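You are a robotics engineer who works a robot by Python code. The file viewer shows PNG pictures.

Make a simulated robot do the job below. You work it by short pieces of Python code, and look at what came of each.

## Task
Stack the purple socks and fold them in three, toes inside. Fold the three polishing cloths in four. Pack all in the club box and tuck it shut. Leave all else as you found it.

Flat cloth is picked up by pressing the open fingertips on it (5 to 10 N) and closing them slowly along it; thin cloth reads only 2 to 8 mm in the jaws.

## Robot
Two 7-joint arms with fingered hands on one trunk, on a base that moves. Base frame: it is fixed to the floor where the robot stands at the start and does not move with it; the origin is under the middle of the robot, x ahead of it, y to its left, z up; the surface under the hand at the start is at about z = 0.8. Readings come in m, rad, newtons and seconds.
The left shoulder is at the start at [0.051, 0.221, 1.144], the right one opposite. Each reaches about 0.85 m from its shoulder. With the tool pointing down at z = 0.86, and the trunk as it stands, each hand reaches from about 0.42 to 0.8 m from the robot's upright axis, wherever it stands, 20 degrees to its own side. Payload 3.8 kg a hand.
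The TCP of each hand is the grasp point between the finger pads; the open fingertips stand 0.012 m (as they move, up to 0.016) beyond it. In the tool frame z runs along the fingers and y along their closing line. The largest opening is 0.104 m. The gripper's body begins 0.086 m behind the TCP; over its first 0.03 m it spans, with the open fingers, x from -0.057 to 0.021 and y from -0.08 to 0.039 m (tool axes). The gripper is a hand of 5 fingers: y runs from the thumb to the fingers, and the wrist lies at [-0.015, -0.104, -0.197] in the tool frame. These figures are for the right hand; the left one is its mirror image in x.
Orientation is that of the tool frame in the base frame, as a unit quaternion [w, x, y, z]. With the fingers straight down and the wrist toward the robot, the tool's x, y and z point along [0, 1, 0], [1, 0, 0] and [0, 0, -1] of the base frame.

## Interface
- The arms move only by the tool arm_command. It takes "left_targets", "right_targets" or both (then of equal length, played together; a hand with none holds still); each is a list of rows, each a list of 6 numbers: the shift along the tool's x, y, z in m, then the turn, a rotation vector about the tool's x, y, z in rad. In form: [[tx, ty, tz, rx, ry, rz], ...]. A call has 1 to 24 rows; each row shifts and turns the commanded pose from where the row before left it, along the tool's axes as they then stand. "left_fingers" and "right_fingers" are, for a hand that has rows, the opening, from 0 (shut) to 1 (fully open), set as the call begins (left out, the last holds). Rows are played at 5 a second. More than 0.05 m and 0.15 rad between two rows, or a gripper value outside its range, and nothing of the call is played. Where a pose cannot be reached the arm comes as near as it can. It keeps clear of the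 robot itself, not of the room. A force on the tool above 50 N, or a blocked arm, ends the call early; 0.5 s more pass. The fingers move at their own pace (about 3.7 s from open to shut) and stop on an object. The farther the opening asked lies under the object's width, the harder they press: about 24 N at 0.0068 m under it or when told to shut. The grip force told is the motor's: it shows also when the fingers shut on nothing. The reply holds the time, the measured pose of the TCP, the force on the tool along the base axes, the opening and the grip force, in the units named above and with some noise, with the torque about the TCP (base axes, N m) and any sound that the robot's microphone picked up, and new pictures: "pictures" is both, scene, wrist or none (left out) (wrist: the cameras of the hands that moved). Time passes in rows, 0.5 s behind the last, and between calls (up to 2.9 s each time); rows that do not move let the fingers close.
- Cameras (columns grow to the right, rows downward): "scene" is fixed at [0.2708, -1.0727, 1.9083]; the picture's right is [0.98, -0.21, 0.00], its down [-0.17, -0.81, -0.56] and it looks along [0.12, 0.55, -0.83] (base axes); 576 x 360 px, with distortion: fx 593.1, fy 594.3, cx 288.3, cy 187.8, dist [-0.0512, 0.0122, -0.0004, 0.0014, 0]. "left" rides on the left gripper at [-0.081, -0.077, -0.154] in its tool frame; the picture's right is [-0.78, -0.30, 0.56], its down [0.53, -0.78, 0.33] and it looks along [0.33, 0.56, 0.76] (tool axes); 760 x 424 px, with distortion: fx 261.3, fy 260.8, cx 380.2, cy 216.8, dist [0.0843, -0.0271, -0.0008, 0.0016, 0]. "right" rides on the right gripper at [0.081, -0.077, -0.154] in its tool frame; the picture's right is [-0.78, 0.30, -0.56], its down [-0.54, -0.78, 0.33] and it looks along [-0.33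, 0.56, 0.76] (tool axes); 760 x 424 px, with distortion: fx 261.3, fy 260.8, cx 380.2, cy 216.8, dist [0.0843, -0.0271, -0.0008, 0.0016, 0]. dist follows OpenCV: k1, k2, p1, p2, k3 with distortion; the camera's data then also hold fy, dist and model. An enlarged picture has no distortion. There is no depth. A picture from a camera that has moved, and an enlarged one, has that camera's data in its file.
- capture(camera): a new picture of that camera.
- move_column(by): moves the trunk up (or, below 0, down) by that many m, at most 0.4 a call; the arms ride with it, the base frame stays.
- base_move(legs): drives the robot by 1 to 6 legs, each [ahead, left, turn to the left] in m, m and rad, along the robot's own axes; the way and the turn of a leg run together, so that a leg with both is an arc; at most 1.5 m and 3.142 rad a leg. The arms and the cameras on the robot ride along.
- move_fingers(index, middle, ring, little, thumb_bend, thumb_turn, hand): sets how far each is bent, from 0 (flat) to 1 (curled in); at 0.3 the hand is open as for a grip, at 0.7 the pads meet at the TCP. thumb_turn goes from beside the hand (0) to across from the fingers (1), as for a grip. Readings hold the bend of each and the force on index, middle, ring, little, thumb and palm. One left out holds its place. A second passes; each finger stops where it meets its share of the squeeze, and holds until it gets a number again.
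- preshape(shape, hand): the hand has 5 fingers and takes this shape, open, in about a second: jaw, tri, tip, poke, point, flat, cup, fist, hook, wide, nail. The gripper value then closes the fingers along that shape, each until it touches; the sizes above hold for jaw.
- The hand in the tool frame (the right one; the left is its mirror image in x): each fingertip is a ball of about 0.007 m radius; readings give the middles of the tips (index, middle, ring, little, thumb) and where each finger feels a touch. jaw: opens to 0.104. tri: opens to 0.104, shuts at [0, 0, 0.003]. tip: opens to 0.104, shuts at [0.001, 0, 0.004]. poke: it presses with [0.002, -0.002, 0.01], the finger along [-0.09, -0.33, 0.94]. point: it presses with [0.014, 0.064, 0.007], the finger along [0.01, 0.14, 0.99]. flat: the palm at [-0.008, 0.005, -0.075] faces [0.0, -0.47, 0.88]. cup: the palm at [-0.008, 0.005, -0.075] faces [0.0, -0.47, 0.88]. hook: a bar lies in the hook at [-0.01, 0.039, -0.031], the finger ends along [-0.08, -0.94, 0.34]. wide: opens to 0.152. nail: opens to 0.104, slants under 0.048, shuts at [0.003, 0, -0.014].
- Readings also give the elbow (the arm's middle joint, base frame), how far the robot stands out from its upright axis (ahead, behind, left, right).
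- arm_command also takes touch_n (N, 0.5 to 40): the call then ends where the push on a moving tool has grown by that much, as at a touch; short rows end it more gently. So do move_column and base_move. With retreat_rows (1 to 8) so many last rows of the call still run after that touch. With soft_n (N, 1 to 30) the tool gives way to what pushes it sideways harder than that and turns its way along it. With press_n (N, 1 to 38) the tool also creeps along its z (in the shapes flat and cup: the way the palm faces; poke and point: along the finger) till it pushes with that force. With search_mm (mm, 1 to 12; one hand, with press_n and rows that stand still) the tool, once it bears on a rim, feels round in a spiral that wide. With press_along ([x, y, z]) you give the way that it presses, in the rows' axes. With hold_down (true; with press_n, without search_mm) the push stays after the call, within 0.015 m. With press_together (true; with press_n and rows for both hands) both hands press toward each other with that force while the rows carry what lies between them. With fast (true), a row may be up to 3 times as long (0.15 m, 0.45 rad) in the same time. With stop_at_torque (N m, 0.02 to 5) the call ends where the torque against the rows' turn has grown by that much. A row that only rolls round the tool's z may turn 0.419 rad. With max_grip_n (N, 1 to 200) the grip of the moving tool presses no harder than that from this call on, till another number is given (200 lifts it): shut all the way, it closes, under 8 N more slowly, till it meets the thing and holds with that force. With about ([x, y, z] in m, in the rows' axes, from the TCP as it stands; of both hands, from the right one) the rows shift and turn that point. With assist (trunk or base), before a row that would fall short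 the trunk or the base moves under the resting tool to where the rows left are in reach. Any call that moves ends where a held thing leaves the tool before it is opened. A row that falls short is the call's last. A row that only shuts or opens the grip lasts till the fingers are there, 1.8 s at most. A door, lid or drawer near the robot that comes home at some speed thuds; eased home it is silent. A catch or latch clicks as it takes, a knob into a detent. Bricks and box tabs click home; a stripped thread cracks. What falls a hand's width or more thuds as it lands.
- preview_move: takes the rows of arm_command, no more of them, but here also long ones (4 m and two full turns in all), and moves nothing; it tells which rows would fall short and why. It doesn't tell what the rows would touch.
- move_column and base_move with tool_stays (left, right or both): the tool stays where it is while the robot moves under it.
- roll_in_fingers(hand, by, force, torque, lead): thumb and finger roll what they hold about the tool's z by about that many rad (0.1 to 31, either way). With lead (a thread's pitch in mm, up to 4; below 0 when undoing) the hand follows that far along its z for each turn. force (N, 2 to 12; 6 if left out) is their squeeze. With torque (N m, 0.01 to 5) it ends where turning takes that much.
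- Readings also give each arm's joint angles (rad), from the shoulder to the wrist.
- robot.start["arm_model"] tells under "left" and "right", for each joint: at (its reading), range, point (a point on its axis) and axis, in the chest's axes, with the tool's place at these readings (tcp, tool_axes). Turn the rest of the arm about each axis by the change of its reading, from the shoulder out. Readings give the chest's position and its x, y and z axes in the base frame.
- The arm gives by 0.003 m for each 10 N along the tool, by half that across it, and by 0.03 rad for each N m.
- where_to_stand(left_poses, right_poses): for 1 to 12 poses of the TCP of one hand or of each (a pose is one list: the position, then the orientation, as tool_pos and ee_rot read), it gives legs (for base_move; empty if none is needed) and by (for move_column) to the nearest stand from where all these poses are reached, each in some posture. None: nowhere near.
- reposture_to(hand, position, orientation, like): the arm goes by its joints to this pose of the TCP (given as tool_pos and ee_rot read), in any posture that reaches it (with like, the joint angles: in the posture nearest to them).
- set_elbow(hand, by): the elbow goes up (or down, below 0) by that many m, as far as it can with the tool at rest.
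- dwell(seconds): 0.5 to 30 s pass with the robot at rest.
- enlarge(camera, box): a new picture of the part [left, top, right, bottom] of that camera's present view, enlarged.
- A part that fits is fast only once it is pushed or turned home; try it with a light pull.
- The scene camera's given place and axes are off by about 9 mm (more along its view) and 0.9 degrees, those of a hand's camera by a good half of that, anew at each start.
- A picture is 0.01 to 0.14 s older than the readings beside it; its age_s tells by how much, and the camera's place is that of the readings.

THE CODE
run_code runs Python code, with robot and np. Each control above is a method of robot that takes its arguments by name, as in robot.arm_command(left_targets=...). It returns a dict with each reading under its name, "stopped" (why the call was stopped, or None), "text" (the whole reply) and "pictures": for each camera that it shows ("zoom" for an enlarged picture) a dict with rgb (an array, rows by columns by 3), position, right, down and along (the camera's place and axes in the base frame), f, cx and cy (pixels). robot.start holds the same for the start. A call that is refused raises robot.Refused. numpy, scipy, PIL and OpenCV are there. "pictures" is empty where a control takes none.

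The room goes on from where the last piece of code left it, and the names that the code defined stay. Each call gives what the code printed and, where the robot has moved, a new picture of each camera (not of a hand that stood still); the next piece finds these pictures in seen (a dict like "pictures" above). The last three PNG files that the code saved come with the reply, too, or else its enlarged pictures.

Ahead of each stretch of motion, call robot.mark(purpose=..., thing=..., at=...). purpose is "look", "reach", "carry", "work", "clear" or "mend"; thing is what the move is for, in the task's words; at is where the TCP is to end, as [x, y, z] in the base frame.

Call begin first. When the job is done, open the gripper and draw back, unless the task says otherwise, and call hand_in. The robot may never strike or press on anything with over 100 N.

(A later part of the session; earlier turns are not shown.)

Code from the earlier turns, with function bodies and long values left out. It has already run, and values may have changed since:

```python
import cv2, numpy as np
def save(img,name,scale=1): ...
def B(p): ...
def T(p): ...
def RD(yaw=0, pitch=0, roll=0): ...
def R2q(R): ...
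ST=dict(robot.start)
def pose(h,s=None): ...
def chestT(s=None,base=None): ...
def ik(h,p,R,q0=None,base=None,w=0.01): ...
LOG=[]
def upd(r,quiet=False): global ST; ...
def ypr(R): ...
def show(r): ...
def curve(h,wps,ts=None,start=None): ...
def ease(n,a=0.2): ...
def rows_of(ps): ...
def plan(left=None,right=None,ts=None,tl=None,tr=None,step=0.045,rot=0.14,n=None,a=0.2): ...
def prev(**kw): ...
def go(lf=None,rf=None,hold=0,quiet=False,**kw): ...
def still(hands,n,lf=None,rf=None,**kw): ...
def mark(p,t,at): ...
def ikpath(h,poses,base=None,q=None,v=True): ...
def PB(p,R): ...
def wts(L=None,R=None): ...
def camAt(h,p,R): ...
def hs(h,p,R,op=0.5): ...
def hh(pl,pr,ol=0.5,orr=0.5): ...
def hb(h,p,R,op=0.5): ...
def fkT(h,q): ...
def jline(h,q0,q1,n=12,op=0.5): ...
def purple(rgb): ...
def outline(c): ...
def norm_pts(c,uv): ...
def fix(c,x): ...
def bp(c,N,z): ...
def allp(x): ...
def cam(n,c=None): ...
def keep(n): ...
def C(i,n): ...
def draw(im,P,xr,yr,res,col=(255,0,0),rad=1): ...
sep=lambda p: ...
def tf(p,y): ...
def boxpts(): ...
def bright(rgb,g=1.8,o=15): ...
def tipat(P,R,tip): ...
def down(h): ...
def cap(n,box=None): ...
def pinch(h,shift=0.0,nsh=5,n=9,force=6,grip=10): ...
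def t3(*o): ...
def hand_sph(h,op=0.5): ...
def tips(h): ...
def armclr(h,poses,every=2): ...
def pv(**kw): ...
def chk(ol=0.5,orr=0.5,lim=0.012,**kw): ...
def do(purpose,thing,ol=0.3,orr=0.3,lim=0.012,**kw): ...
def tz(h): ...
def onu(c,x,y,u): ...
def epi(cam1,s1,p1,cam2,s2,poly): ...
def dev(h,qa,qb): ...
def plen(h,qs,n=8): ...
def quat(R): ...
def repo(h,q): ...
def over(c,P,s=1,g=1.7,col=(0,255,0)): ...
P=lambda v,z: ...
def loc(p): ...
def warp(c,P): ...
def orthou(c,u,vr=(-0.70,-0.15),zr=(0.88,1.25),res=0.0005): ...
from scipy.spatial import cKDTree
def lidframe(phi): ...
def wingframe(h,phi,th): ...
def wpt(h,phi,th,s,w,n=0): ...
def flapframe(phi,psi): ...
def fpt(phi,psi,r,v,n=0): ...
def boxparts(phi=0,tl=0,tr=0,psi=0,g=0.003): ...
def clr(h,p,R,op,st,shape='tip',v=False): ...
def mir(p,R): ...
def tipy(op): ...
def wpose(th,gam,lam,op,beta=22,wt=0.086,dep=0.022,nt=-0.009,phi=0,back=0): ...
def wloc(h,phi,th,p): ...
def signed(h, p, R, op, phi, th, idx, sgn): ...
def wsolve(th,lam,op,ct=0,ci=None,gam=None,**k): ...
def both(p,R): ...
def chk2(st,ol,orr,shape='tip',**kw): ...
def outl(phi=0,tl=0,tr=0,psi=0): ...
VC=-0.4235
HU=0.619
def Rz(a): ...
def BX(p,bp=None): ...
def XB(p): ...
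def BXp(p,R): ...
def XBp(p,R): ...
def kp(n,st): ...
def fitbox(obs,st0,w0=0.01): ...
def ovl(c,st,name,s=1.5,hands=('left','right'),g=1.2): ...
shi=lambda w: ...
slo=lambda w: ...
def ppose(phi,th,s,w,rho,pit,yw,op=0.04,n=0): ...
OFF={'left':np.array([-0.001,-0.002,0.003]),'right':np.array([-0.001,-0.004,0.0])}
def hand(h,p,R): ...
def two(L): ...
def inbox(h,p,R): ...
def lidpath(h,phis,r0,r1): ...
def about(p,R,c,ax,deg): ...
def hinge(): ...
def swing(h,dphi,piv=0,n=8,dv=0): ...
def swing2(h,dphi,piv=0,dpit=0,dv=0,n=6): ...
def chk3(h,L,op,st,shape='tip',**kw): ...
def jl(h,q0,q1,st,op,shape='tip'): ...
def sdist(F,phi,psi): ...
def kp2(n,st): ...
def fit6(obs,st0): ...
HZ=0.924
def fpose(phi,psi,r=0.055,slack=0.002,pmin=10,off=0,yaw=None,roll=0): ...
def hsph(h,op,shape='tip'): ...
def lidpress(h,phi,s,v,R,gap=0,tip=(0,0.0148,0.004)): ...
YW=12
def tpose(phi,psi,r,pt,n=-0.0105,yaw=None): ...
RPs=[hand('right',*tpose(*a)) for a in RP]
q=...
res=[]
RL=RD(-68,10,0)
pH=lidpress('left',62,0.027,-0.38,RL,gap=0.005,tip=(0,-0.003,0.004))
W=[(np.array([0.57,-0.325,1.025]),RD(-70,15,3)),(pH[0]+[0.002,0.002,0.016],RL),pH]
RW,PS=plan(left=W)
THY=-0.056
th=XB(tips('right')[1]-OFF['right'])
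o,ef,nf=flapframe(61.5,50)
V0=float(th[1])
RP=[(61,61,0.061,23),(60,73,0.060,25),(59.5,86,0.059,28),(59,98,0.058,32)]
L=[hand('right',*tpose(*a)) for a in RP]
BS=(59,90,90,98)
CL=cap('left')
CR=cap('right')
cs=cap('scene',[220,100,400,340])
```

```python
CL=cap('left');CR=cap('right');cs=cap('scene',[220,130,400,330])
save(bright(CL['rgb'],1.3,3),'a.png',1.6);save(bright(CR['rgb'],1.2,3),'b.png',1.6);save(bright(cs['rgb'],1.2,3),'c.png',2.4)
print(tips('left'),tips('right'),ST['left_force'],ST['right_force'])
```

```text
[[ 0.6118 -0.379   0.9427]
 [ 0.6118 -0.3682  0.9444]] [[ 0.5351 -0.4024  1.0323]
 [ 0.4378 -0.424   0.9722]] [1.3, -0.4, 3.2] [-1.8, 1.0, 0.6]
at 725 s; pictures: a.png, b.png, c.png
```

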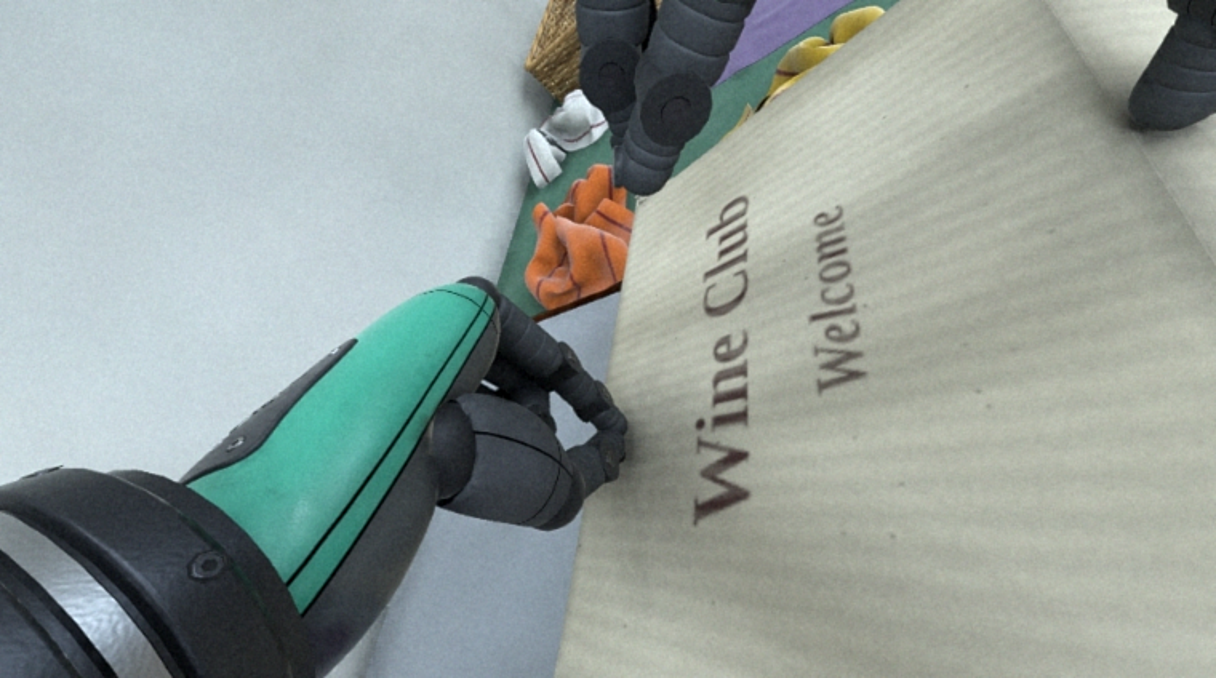

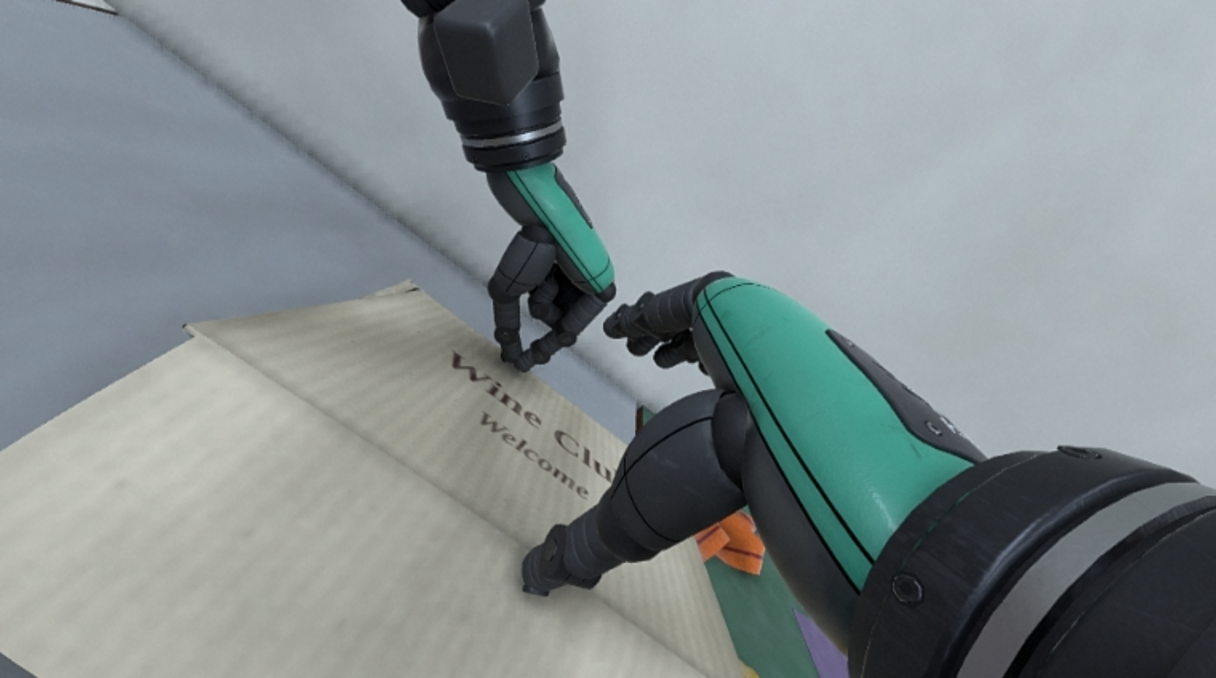

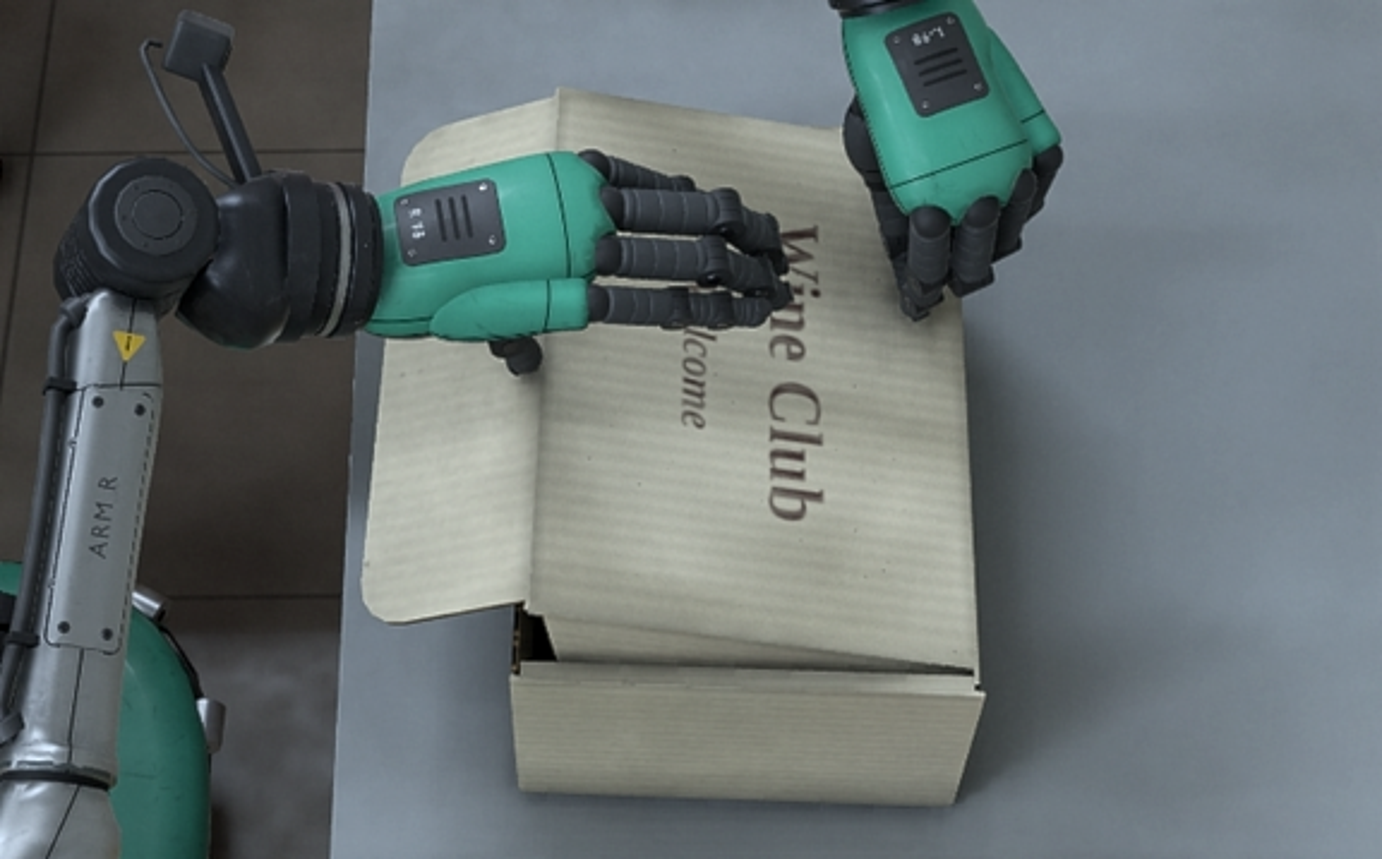

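```python
k=2.4
obs=[('RF',cs,k,511,675),('RR',cs,k,986,692),('RF0',cs,k,520,789),('RR0',cs,k,952,805),('cr',cs,k,527,607),('cl',cs,k,559,90),('fr',cs,k,368,610),('fl',cs,k,412,145),
('cl',CR,1.6,188,328),('LR',CR,1.6,410,282),('RR',CL,1.6,637,198)]
x=fitbox(obs[:2]+obs[4:],[78,90,90,28]);
x6,X6=fit6(obs,[78,90,90,28])
BP=x[:3].copy();BS=(x[3],90,90,x[6])
th=XB(tips('right')[1]-OFF['right']);o,ef,nf=flapframe(BS[0],BS[3]);print('thumb r,n',(th-o)@ef,(th-o)@nf,th)
t_=XB(tips('left')-OFF['left']);print([( (a-[HU,VC,HZ])@lidframe(BS[0])[0],(a-[HU,VC,HZ])@lidframe(BS[0])[1]) for a in t_])
ovl(cs,BS,'c.png',2)
```

```text
BP [ 0.0163  0.0138 -2.034 ] phi,tl,tr,psi [78.9 90.  90.  33. ] res mm [('RF', 0.8), ('RR', 4.8), ('cr', 2.8), ('cl', 1.8), ('fr', 2.9), ('fl', 3.7), ('cl', 6.0), ('LR', 3.6), ('RR', 1.6)]
dx,dy,yaw,roll,pitch,dz [ 0.0128  0.0128 -2.0274  0.0869 -0.8288  0.0011] phi,psi [78.3 33.1] res [('RF', 1.9), ('RR', 4.6), ('RF0', 1.4), ('RR0', 4.2), ('cr', 2.1), ('cl', 2.0), ('fr', 2.4), ('fl', 3.4), ('cl', 6.1), ('LR', 2.1), ('RR', 1.3)]
{'LF0': array([ 0.446, -0.263,  0.8  ]), 'LR0': array([ 0.64 , -0.27 ,  0.803]), 'RF0': array([ 0.436, -0.552,  0.8  ]), 'RR0': array([ 0.63 , -0.559,  0.802]), 'cl': array([ 0.453, -0.278,  0.963]), 'cr': array([ 0.444, -0.538,  0.962]), 'fl': array([ 0.386, -0.284,  0.935]), 'fr': array([ 0.378, -0.527,  0.935])}
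thumb r,n 0.00468879070734331 -0.014357869284549466 [ 0.4229 -0.4372  0.9722]
[(np.float64(0.026302544088544974), np.float64(-0.01083546026520966)), (np.float64(0.027020094410962914), np.float64(-0.012410471737446065))]
at 725 s; pictures: c.png
```

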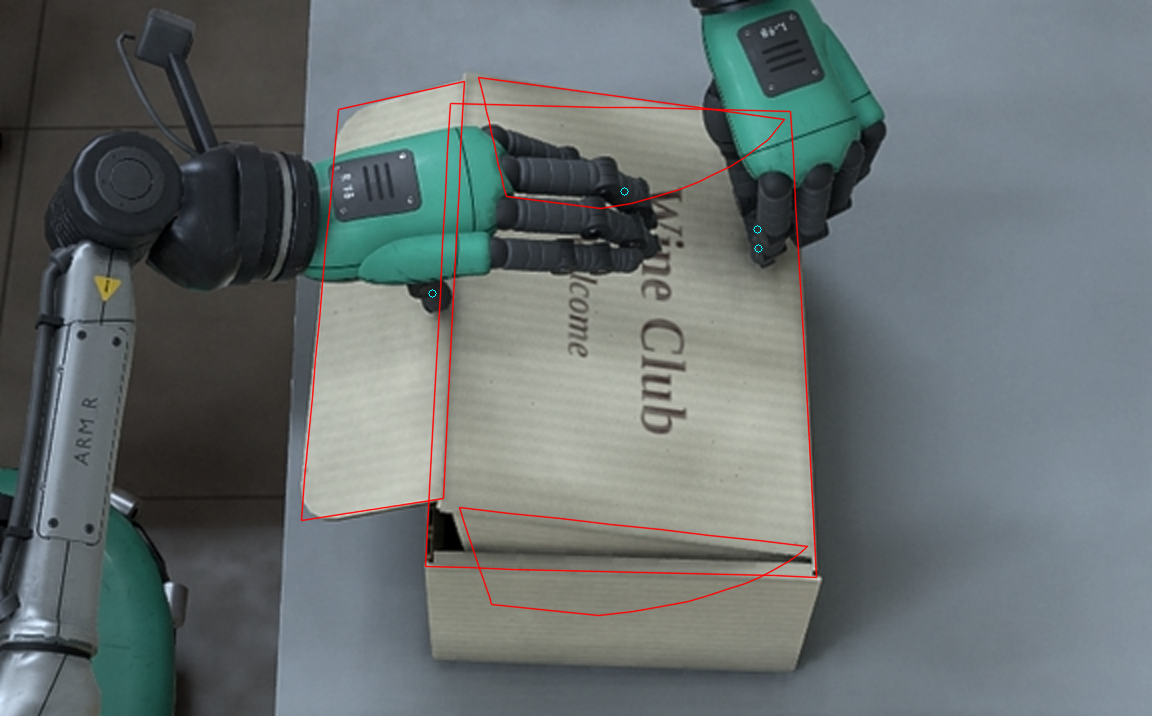

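```python
V0=-0.436;THY=-0.0575;YW=11
RP1=[(78,33,0.02,33,-0.0135),(76.5,36,0.044,35,-0.013),(77,42,0.064,37,-0.012)]
RP2=[(80,51,0.063,38,-0.0115),(83,61,0.062,39,-0.011),(83,71,0.062,39,-0.0105)]
RP3=[(80,77,0.062,39,-0.0105),(74,84,0.062,38,-0.010),(68,91,0.062,38,-0.010),(62,97,0.061,38,-0.010),(59.5,104,0.060,39,-0.010),(59.5,112,0.058,41,-0.010)]
q=None
for a in RP1+RP2+RP3:
    p,R=hand('right',*tpose(*a));q,e1,e2,pts=ik('right',p,R,q)
    print(a,p.round(3),{k:v for k,v in clr('right',*inbox('right',p,R),0.98,(a[0],90,90,a[1]),'jaw').items() if k in('lid','flap','wall')},'hh %.3f'%hh(pose('left'),(p,R),0,1),q.round(2))
pl,Rl=pose('left');es,en=lidframe(77);es=Rz(BP[2])@es
A=dict(left=[(pl+[0.002,0,0.004],Rl),(pl-0.009*es+[0,0,0.004],Rl),(pl-0.014*es+[0,0,0.0025],Rl)],right=[hand('right',*tpose(*a)) for a in RP1])
if pv(**A):
    mark('mend','club box',A['right'][-1][0])
    r=go(**A,ts=[0.33,0.67,1],n=7)
    p,R=pose('left');mark('work','club box',p)
    r=still(['left'],5,press_n=5.5,press_along=down('left'),hold_down=True)
    t_=XB(tips('left')-OFF['left']);print([( (a-[HU,VC,HZ])@lidframe(77)[0],(a-[HU,VC,HZ])@lidframe(77)[1]) for a in t_])
    BS=(77,90,90,42);CR=cap('right');cs=cap('scene',[220,130,400,330]);ovl(CR,BS,'b.png');ovl(cs,BS,'c.png',2)
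```

```text
(78, 33, 0.02, 33, -0.0135) [ 0.472 -0.414  1.001] {'lid': (0.014, 40), 'flap': (0.002, 40), 'wall': (0.038, 40)} hh 0.065 [ 1.19  0.59 -1.33  2.21  0.02 -1.47  1.32]
(76.5, 36, 0.044, 35, -0.013) [ 0.449 -0.413  0.997] {'lid': (0.036, 40), 'flap': (0.001, 40), 'wall': (0.044, 40)} hh 0.068 [ 1.16  0.6  -1.37  2.28 -0.06 -1.51  1.35]
(77, 42, 0.064, 37, -0.012) [ 0.432 -0.413  0.982] {'lid': (0.042, 0), 'flap': (0.0, 40), 'wall': (0.047, 40)} hh 0.080 [ 1.12  0.61 -1.44  2.32 -0.18 -1.53  1.4 ]
(80, 51, 0.063, 38, -0.0115) [ 0.436 -0.413  0.961] {'lid': (0.032, 0), 'flap': (-0.0, 40), 'wall': (0.038, 40)} hh 0.088 [ 1.09  0.62 -1.48  2.28 -0.26 -1.49  1.44]
(83, 61, 0.062, 39, -0.011) [ 0.443 -0.414  0.94 ] {'lid': (0.022, 0), 'flap': (-0.001, 40), 'wall': (0.029, 40)} hh 0.098 [ 1.07  0.62 -1.51  2.23 -0.33 -1.44  1.48]
(83, 71, 0.062, 39, -0.0105) [ 0.452 -0.414  0.933] {'lid': (0.015, 0), 'flap': (-0.001, 40), 'wall': (0.021, 40)} hh 0.094 [ 1.07  0.62 -1.52  2.19 -0.33 -1.41  1.49]
(80, 77, 0.062, 39, -0.0105) [ 0.456 -0.414  0.941] {'lid': (0.017, 0), 'flap': (-0.001, 40), 'wall': (0.016, 40)} hh 0.089 [ 1.08  0.62 -1.5   2.2  -0.31 -1.41  1.48]
(74, 84, 0.062, 38, -0.01) [ 0.463 -0.414  0.959] {'lid': (0.02, 0), 'flap': (-0.001, 40), 'wall': (0.01, 40)} hh 0.082 [ 1.12  0.62 -1.46  2.21 -0.23 -1.42  1.44]
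(68, 91, 0.062, 38, -0.01) [ 0.47  -0.414  0.977] {'lid': (0.025, 0), 'flap': (-0.001, 40), 'wall': (0.012, 40)} hh 0.072 [ 1.15  0.62 -1.43  2.21 -0.17 -1.42  1.41]
(62, 97, 0.061, 38, -0.01) [ 0.479 -0.415  0.996] {'lid': (0.031, 0), 'flap': (-0.001, 40), 'wall': (0.027, 40)} hh 0.060 [ 1.18  0.61 -1.39  2.2  -0.11 -1.42  1.38]
(59.5, 104, 0.06, 39, -0.01) [ 0.487 -0.415  1.003] {'lid': (0.035, 0), 'flap': (-0.001, 40), 'wall': (0.033, 40)} hh 0.053 [ 1.19  0.61 -1.38  2.19 -0.11 -1.4   1.38]
(59.5, 112, 0.058, 41, -0.01) [ 0.494 -0.416  1.003] {'lid': (0.033, 44), 'flap': (-0.001, 40), 'wall': (0.034, 40)} hh 0.048 [ 1.19  0.61 -1.39  2.17 -0.16 -1.38  1.4 ]
2 rows: every row is in reach
t 727.1 stopped: None
  left [ 0.6267 -0.3759  0.9431] [-68.2  10.1   0. ] F [ 0.1 -0.7  1.9] w 0.006 g 4.7 ff [0.0, 0.1, 0.1, 0.0, 0.0, 0.0]
  right [ 0.432  -0.4133  0.9818] [ 9.2 36.9 -0.4] F [-0.5  0.2 -0.1] w 0.0984 g 0.1 ff [0.0, 0.0, 0.0, 0.0, 0.8, 0.0]
  > left joints allow a turn about the tool's z of: [0.349, -2.443]
  > right joints allow a turn about the tool's z of: [1.222, -5.061]
t 728.5 stopped: None
  left [ 0.6266 -0.3754  0.942 ] [-68.2  10.1   0.1] F [0.4 0.2 4.5] w 0.0068 g 7.2 ff [0.1, 0.1, 0.1, 0.1, 7.8, 0.0]
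  right [ 0.432  -0.4133  0.9819] [ 9.2 36.9 -0.4] F [-0.9  0.3 -0.5] w 0.099 g 0.1 ff [0.1, 0.0, 0.0, 0.0, 0.5, 0.0]
  > left joints allow a turn about the tool's z of: [0.349, -2.443]
[(np.float64(0.01332568475563393), np.float64(-0.009971078094566498)), (np.float64(0.015043704160409822), np.float64(-0.010665691100504748))]
at 729 s; pictures: scene, right, left, b.png, c.png
```

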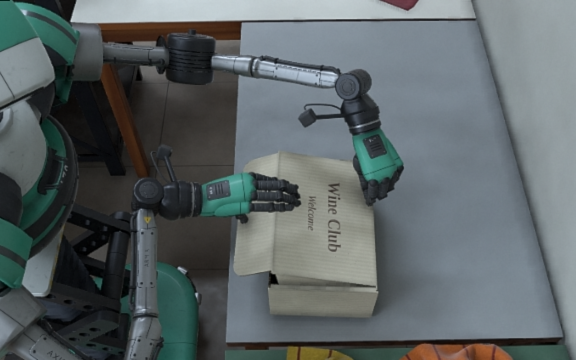

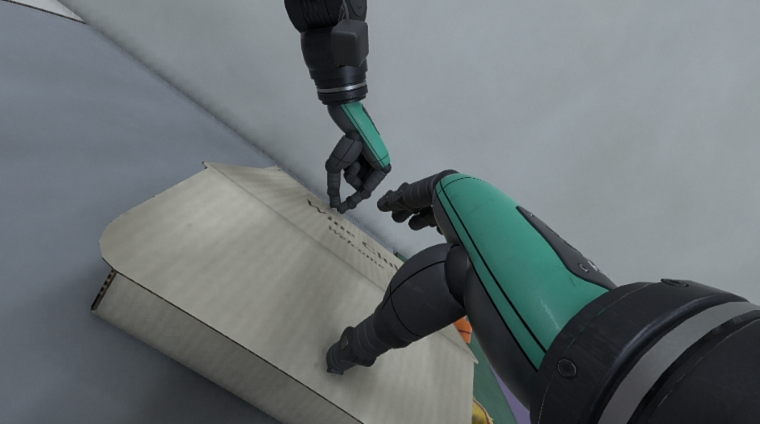

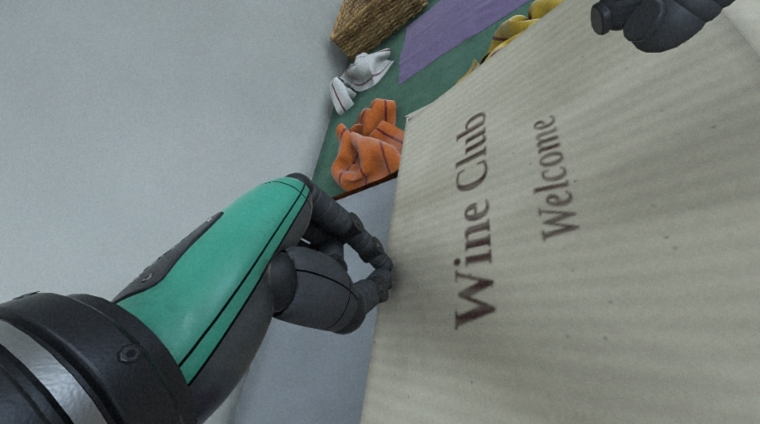

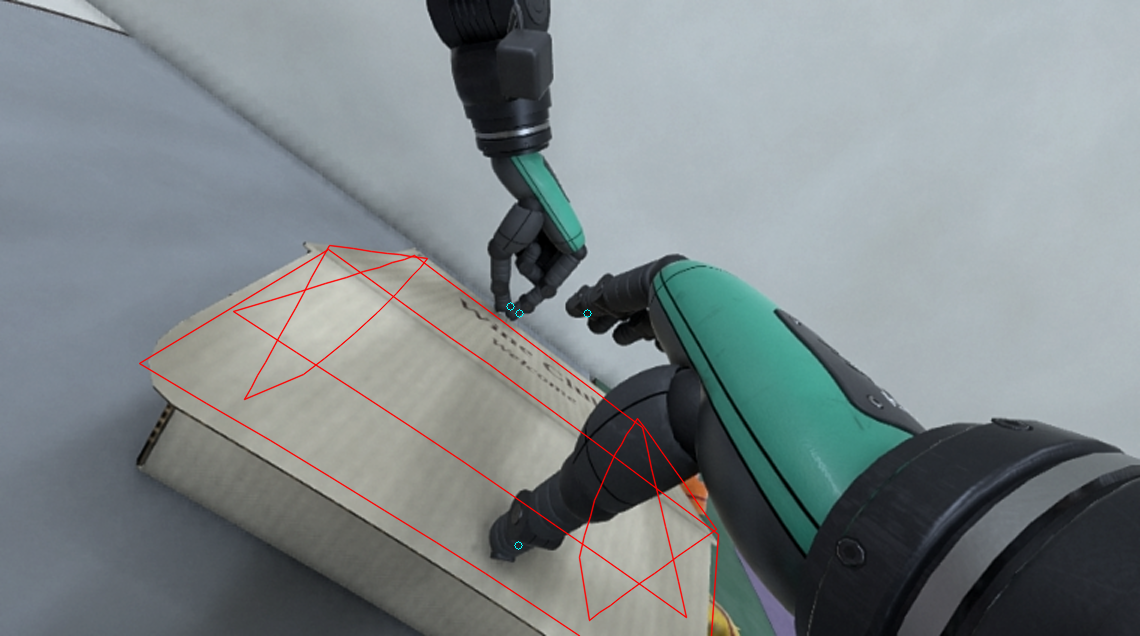

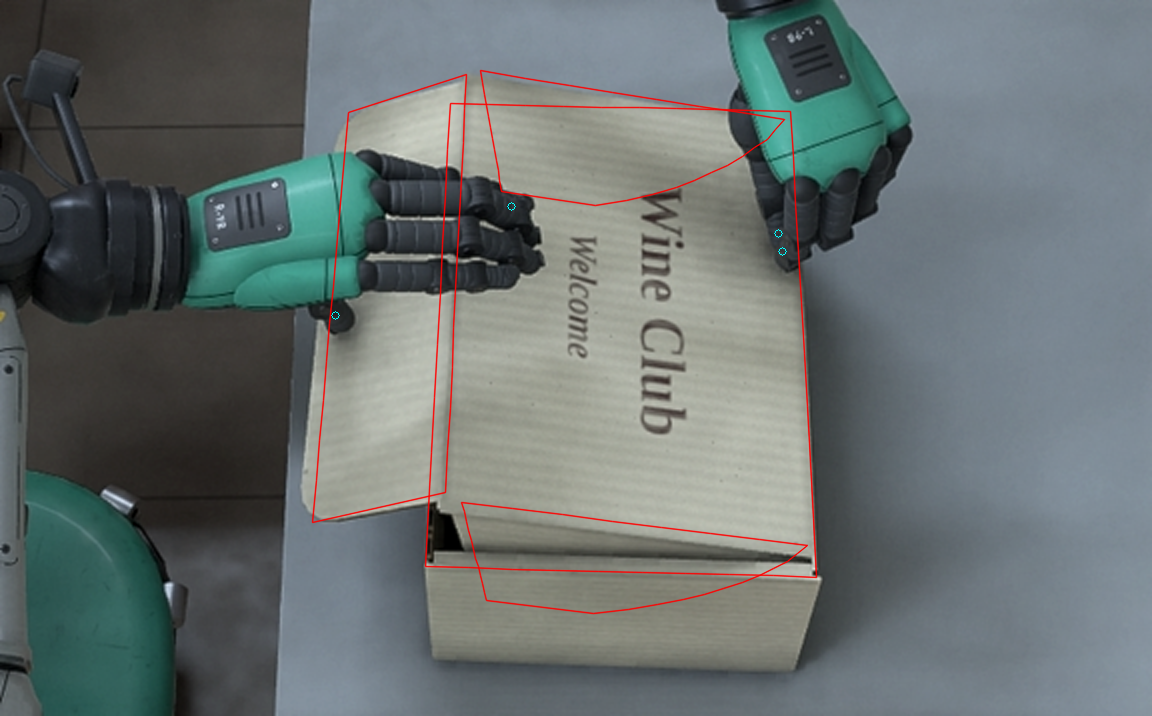

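```python
THY=-0.059
RP2=[(81,50,0.063,38,-0.0115),(83,61,0.063,39,-0.011),(83,71,0.063,39,-0.0105)]
L=[hand('right',*tpose(*a)) for a in RP2]
mark('work','club box',L[-1][0])
r=go(right=L,step=0.008)
print(np.array(ST['right_fingertips'])[4],ST['right_touch'],ST['right_bend'])
BS=(83,90,90,71);CR=cap('right');cs=cap('scene',[220,130,400,330]);ovl(CR,BS,'b.png');ovl(cs,BS,'c.png',2)
```

```text
t 730.9 stopped: None
  left [ 0.6263 -0.3752  0.9399] [-68.2  10.    0.1] F [0.  0.3 6.4] w 0.005 g 6.9 ff [0.0, 0.0, 0.0, 0.1, 11.1, 0.0]
  right [ 0.4516 -0.4129  0.9326] [ 8.8 39.   0.2] F [-3.6  0.5  0.1] w 0.0938 g 0.1 ff [0.0, 0.0, 0.0, 0.0, 3.2, 0.0]
  > right joints allow a turn about the tool's z of: [1.571, -1.745]
[ 0.0005 -0.0571  0.0006] [None, None, None, None, [0.0, -0.0553, 0.0069]] [0.3, 0.3, 0.3, 0.3, 0.38, 0.97]
at 731 s; pictures: scene, right, left, b.png, c.png
```

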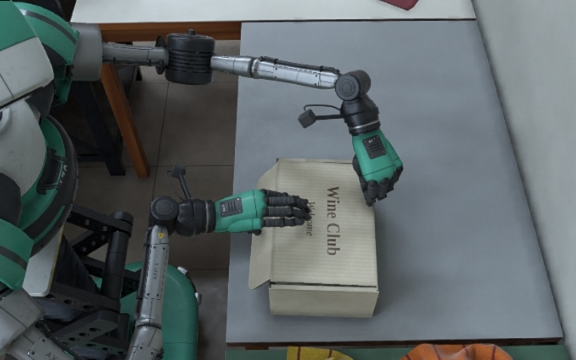

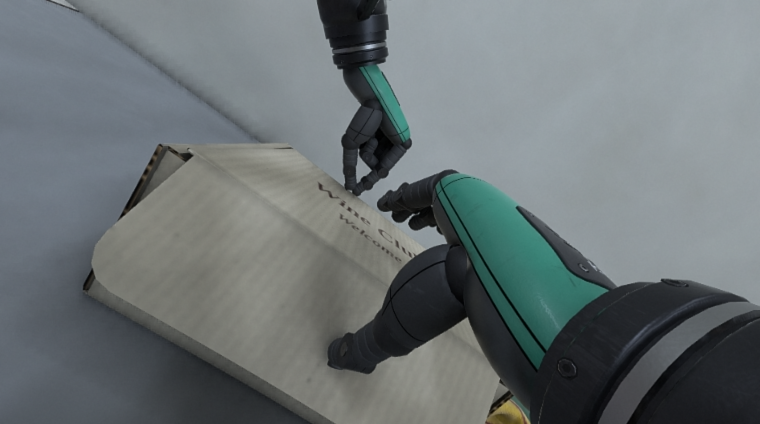

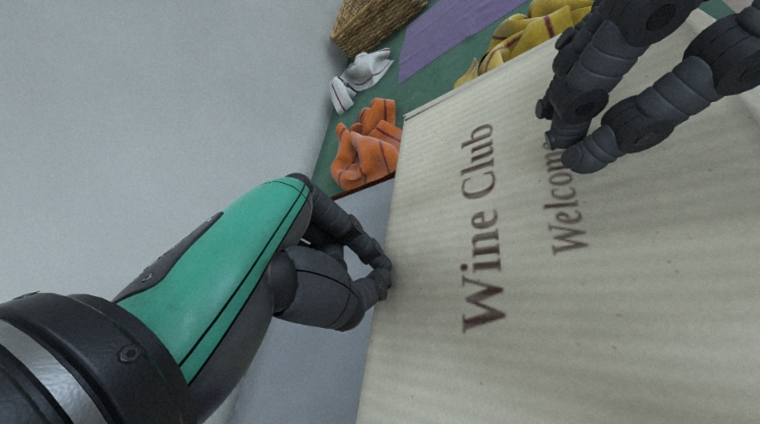

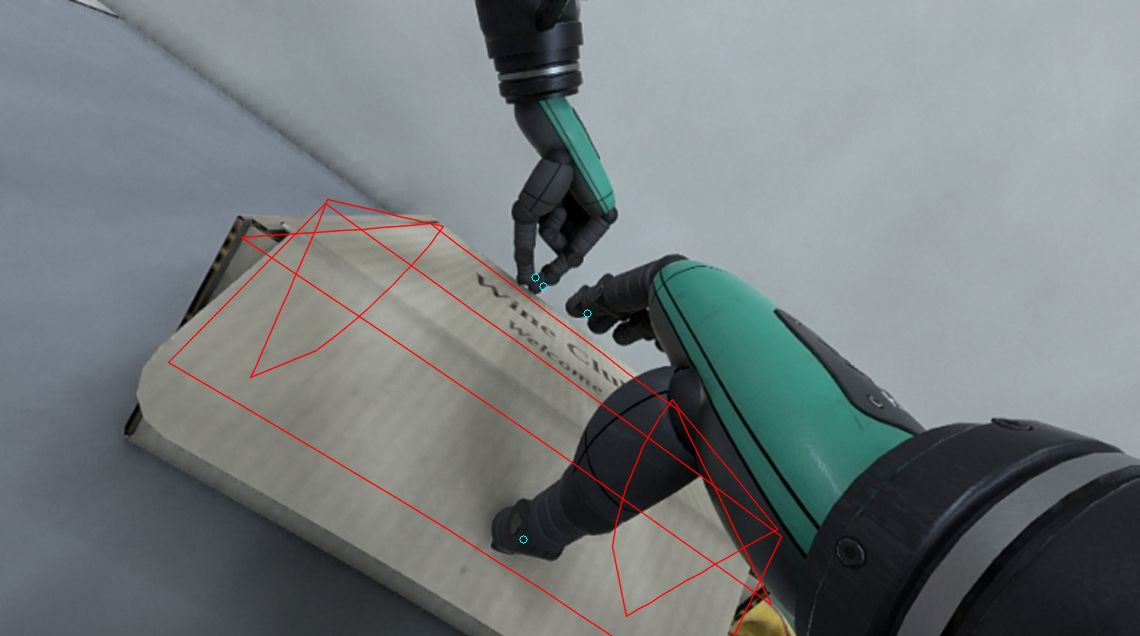

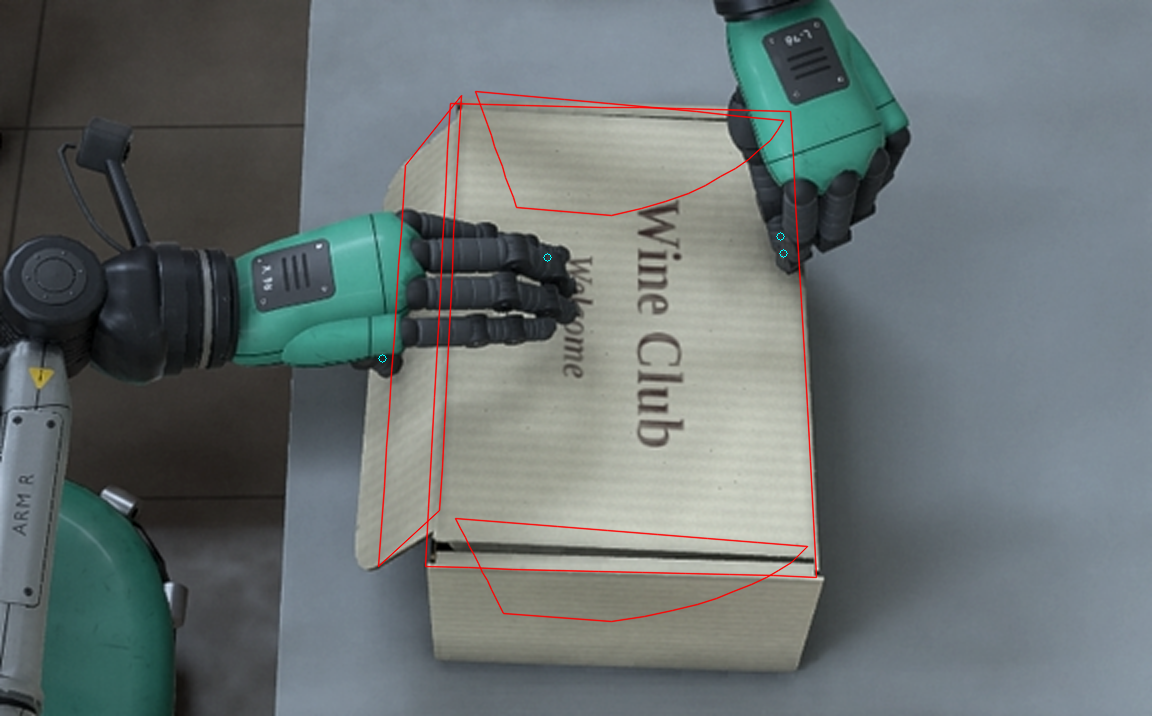

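```python
import inspect
print(BP, OFF, V0, THY, YW)
c=cap('scene',[220,130,400,330])
```

```text
[ 0.0163  0.0138 -2.034 ] {'left': array([-0.001, -0.002,  0.003]), 'right': array([-0.001, -0.004,  0.   ])} -0.436 -0.059 11
at 733 s; pictures: 1252_zoom.png
```

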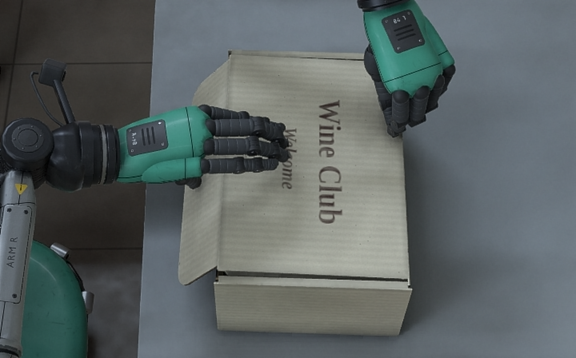

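```python
cs=cap('scene');cr_=cap('right');cl_=cap('left')
save(cs['rgb'],'s.png')
ovl(cr_,(88.5,90,90,53),'r.png',1.5)
ovl(cl_,(88.5,90,90,53),'l.png',1.5)
```

```text
at 735 s; pictures: s.png, r.png, l.png
```

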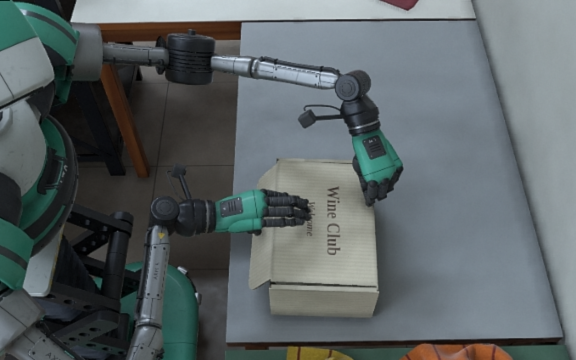

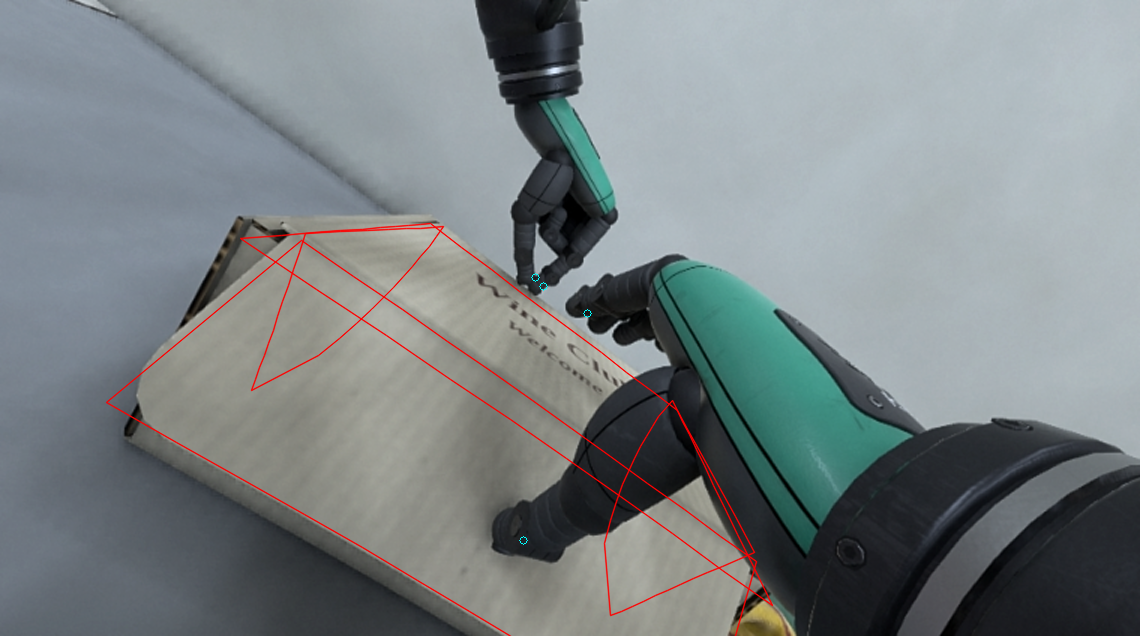

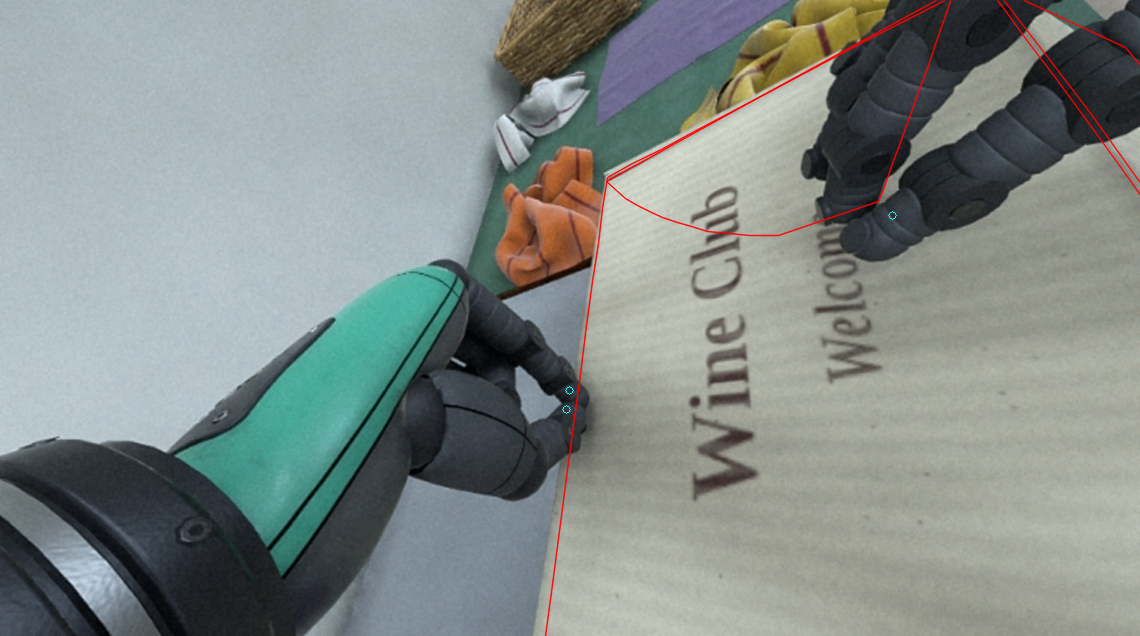

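```python
z1=cap('scene',[235,255,315,325]);save(cv2.resize(bright(z1['rgb'],1.2,3),None,fx=2,fy=2,interpolation=cv2.INTER_CUBIC),'z1.png')
z2=cap('right',[60,120,420,424]);save(cv2.resize(bright(z2['rgb'],1.2,3),None,fx=1.5,fy=1.5,interpolation=cv2.INTER_CUBIC),'z2.png')
for e in LOG[-6:]:
    print(e.get('time_s'),[ (h,pose(h,e)[0],T(e[h+'_force']).round(1),e[h+'_finger forces']) for h in('left','right') if h+'_tool_pos' in e])
print(ST.keys())
print(LOG[-1])
```

```text
718.7 [('left', array([ 0.6166, -0.3752,  0.9561]), array([ 0.5, -1.1, -0.1]), [0.0, 0.0, 0.0, 0.0, 0.0, 0.0]), ('right', array([ 0.455 , -0.4123,  1.0266]), array([-1.2,  1. ,  0.5]), [0.1, 0.0, 0.1, 0.0, 1.5, 0.0])]
720.4 [('left', array([ 0.6157, -0.3743,  0.9521]), array([1.5, 0.1, 2.9]), [0.1, 0.1, 0.0, 0.0, 0.0, 0.0]), ('right', array([ 0.4549, -0.4123,  1.0265]), array([-1.1,  0.4,  0.2]), [0.0, 0.0, 0.1, 0.0, 1.1, 0.1])]
722.9 [('left', array([ 0.6136, -0.3749,  0.945 ]), array([ 1.4, -0.1,  3.2]), [0.0, 0.1, 0.1, 0.0, 7.0, 0.1]), ('right', array([ 0.4856, -0.4167,  1.0034]), array([-2. ,  0.6,  0.6]), [0.1, 0.0, 0.0, 0.0, 1.6, 0.1])]
727.1 [('left', array([ 0.6267, -0.3759,  0.9431]), array([ 0.1, -0.7,  1.9]), [0.0, 0.1, 0.1, 0.0, 0.0, 0.0]), ('right', array([ 0.432 , -0.4133,  0.9818]), array([-0.5,  0.2, -0.1]), [0.0, 0.0, 0.0, 0.0, 0.8, 0.0])]
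728.5 [('left', array([ 0.6266, -0.3754,  0.942 ]), array([0.4, 0.2, 4.5]), [0.1, 0.1, 0.1, 0.1, 7.8, 0.0]), ('right', array([ 0.432 , -0.4133,  0.9819]), array([-0.9,  0.3, -0.5]), [0.1, 0.0, 0.0, 0.0, 0.5, 0.0])]
730.9 [('left', array([ 0.6263, -0.3752,  0.9399]), array([0. , 0.3, 6.4]), [0.0, 0.0, 0.0, 0.1, 11.1, 0.0]), ('right', array([ 0.4516, -0.4129,  0.9326]), array([-3.6,  0.5,  0.1]), [0.0, 0.0, 0.0, 0.0, 3.2, 0.0])]
dict_keys(['stopped', 'text', 'time_s', 'left_tool_pos', 'left_ee_rot', 'left_force', 'left_moment', 'left_grip_width', 'left_grasp_force', 'left_shape', 'left_bend', 'left_finger forces', 'left_fingertips', 'left_joint angles', 'left_elbow', 'right_tool_pos', 'right_ee_rot', 'right_force', 'right_moment', 'right_grip_width', 'right_grasp_force', 'right_shape', 'right_bend', 'right_finger forces', 'right_fingertips', 'right_joint angles', 'right_elbow', 'trunk travel left (down, up)', 'robot x, y, heading', 'stands out', 'chest position', 'chest axes', 'pictures', 'arm_model', "right joints allow a turn about the tool's z of", "left joints allow a turn about the tool's z of", 'right hand out of reach, approached as far as the arm can', 'left_mean force', 'right_mean force', 'right_still pressing with', 'left_touch', 'right_touch', 'stopped in row 10 (left hand)', 'stopped in row 5 (left hand)', 'left_still pressing with'])
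{'stopped': None, 'text': "time_s: 730.9\nleft_tool_pos: [0.5398, -0.4916, 0.9399]\nleft_ee_rot: [0.087, 0.992, 0.09, 0.009]\nleft_force: [0.1, 0.3, 6.4]\nleft_still pressing with: 5.5\nleft_moment: [0.14, 0.07, -0.05]\nleft_grip_width: 0.005\nleft_grasp_force: 6.9\nleft_shape: tip\nleft_bend: [0.71, 1.0, 1.0, 1.0, 0.66, 1.0]\nleft_finger forces: [0.0, 0.0, 0.0, 0.1, 11.1, 0.0]\nleft_fingertips: [[-0.0021, 0.0034, 0.0027], [0.0079, -0.0029, -0.0599], [0.0246, -0.0042, -0.0653], [0.0366, -0.0069, -0.0698], [0.0007, -0.0059, -0.0007]]\nleft_touch: [-, -, -, -, [-0.002, -0.0048, 0.0068]]\nleft_joint angles: [1.293, 0.305, -0.887, 0.904, 1.525, -1.159, -0.864]\nleft_elbow: [0.2489, -0.1869, 1.0788]\nright_tool_pos: [0.3611, -0.494, 0.9326]\nright_ee_rot: [0.24, 0.681, 0.652, 0.232]\nright_force: [-3.4, 1.2, 0.1]\nright_moment: [0.01, 0.07, -0.14]\nright_grip_width: 0.0938\nright_grasp_force: 0.1\nright_shape: jaw\nright_bend: [0.3, 0.3, 0.3, 0.3, 0.38, 0.97]\nright_finger forces: [0.0, 0.0, 0.0, 0.0, 3.2, 0.0]\nright_fingertips: [[0.0062, 0.0587, 0.0027], [-0.0117, 0.059, 0.0037], [-0.0271, 0.0603, 0.0003], [-0.0436, 0.057, -0.0188], [0.0005, -0.0571, 0.0006]]\nright_touch: [-, -, -, -, [0.0, -0.0553, 0.0069]]\nright_joint angles: [1.066, 0.618, -1.517, 2.192, -0.333, -1.41, 1.494]\nright_elbow: [0.062, -0.817, 1.024]\nright joints allow a turn about the tool's z of: [1.571, -1.745]\ntrunk travel left (down, up): [-0.247, 0.209]\nrobot x, y, heading: [-0.1144, -0.4128, -0.195]\nstands out: [0.72, 0.37, 0.36, 0.42]\nchest position: [-0.1124, -0.4094, 1.1752]\nchest axes: [[0.975, -0.1905, -0.1144], [0.1917, 0.9814, 0.0], [0.1123, -0.0219, 0.9934]]", 'time_s': 730.9, 'left_tool_pos': [0.5398, -0.4916, 0.9399], 'left_ee_rot': [0.087, 0.992, 0.09, 0.009], 'left_force': [0.1, 0.3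, 6.4], 'left_still pressing with': 5.5, 'left_moment': [0.14, 0.07, -0.05], 'left_grip_width': 0.005, 'left_grasp_force': 6.9, 'left_shape': 'tip', 'left_bend': [0.71, 1.0, 1.0, 1.0, 0.66, 1.0], 'left_finger forces': [0.0, 0.0, 0.0, 0.1, 11.1, 0.0], 'left_fingertips': [[-0.0021, 0.0034, 0.0027], [0.0079, -0.0029, -0.0599], [0.0246, -0.0042, -0.0653], [0.0366, -0.0069, -0.0698], [0.0007, -0.0059, -0.0007]], 'left_touch': [None, None, None, None, [-0.002, -0.0048, 0.0068]], 'left_joint angles': [1.293, 0.305, -0.887, 0.904, 1.525, -1.159, -0.864], 'left_elbow': [0.2489, -0.1869, 1.0788], 'right_tool_pos': [0.3611, -0.494, 0.9326], 'right_ee_rot': [0.24, 0.681, 0.652, 0.232], 'right_force': [-3.4, 1.2, 0.1], 'right_moment': [0.01, 0.07, -0.14], 'right_grip_width': 0.0938, 'right_grasp_force': 0.1, 'right_shape': 'jaw', 'right_bend': [0.3, 0.3, 0.3, 0.3, 0.38, 0.97], 'right_finger forces': [0.0, 0.0, 0.0, 0.0, 3.2, 0.0], 'right_fingertips': [[0.0062, 0.0587, 0.0027], [-0.0117, 0.059, 0.0037], [-0.0271, 0.0603, 0.0003], [-0.0436, 0.057, -0.0188], [0.0005, -0.0571, 0.0006]], 'right_touch': [None, None, None, None, [0.0, -0.0553, 0.0069]], 'right_joint angles': [1.066, 0.618, -1.517, 2.192, -0.333, -1.41, 1.494], 'right_elbow': [0.062, -0.817, 1.024], "right joints allow a turn about the tool's z of": [1.571, -1.745], 'trunk travel left (down, up)': [-0.247, 0.209], 'robot x, y, heading': [-0.1144, -0.4128, -0.195], 'stands out': [0.72, 0.37, 0.36, 0.42], 'chest position': [-0.1124, -0.4094, 1.1752], 'chest axes': [[0.975, -0.1905, -0.1144], [0.1917, 0.9814, 0.0], [0.1123, -0.0219, 0.9934]]}
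at 737 s; pictures: z1.png, z2.png
```

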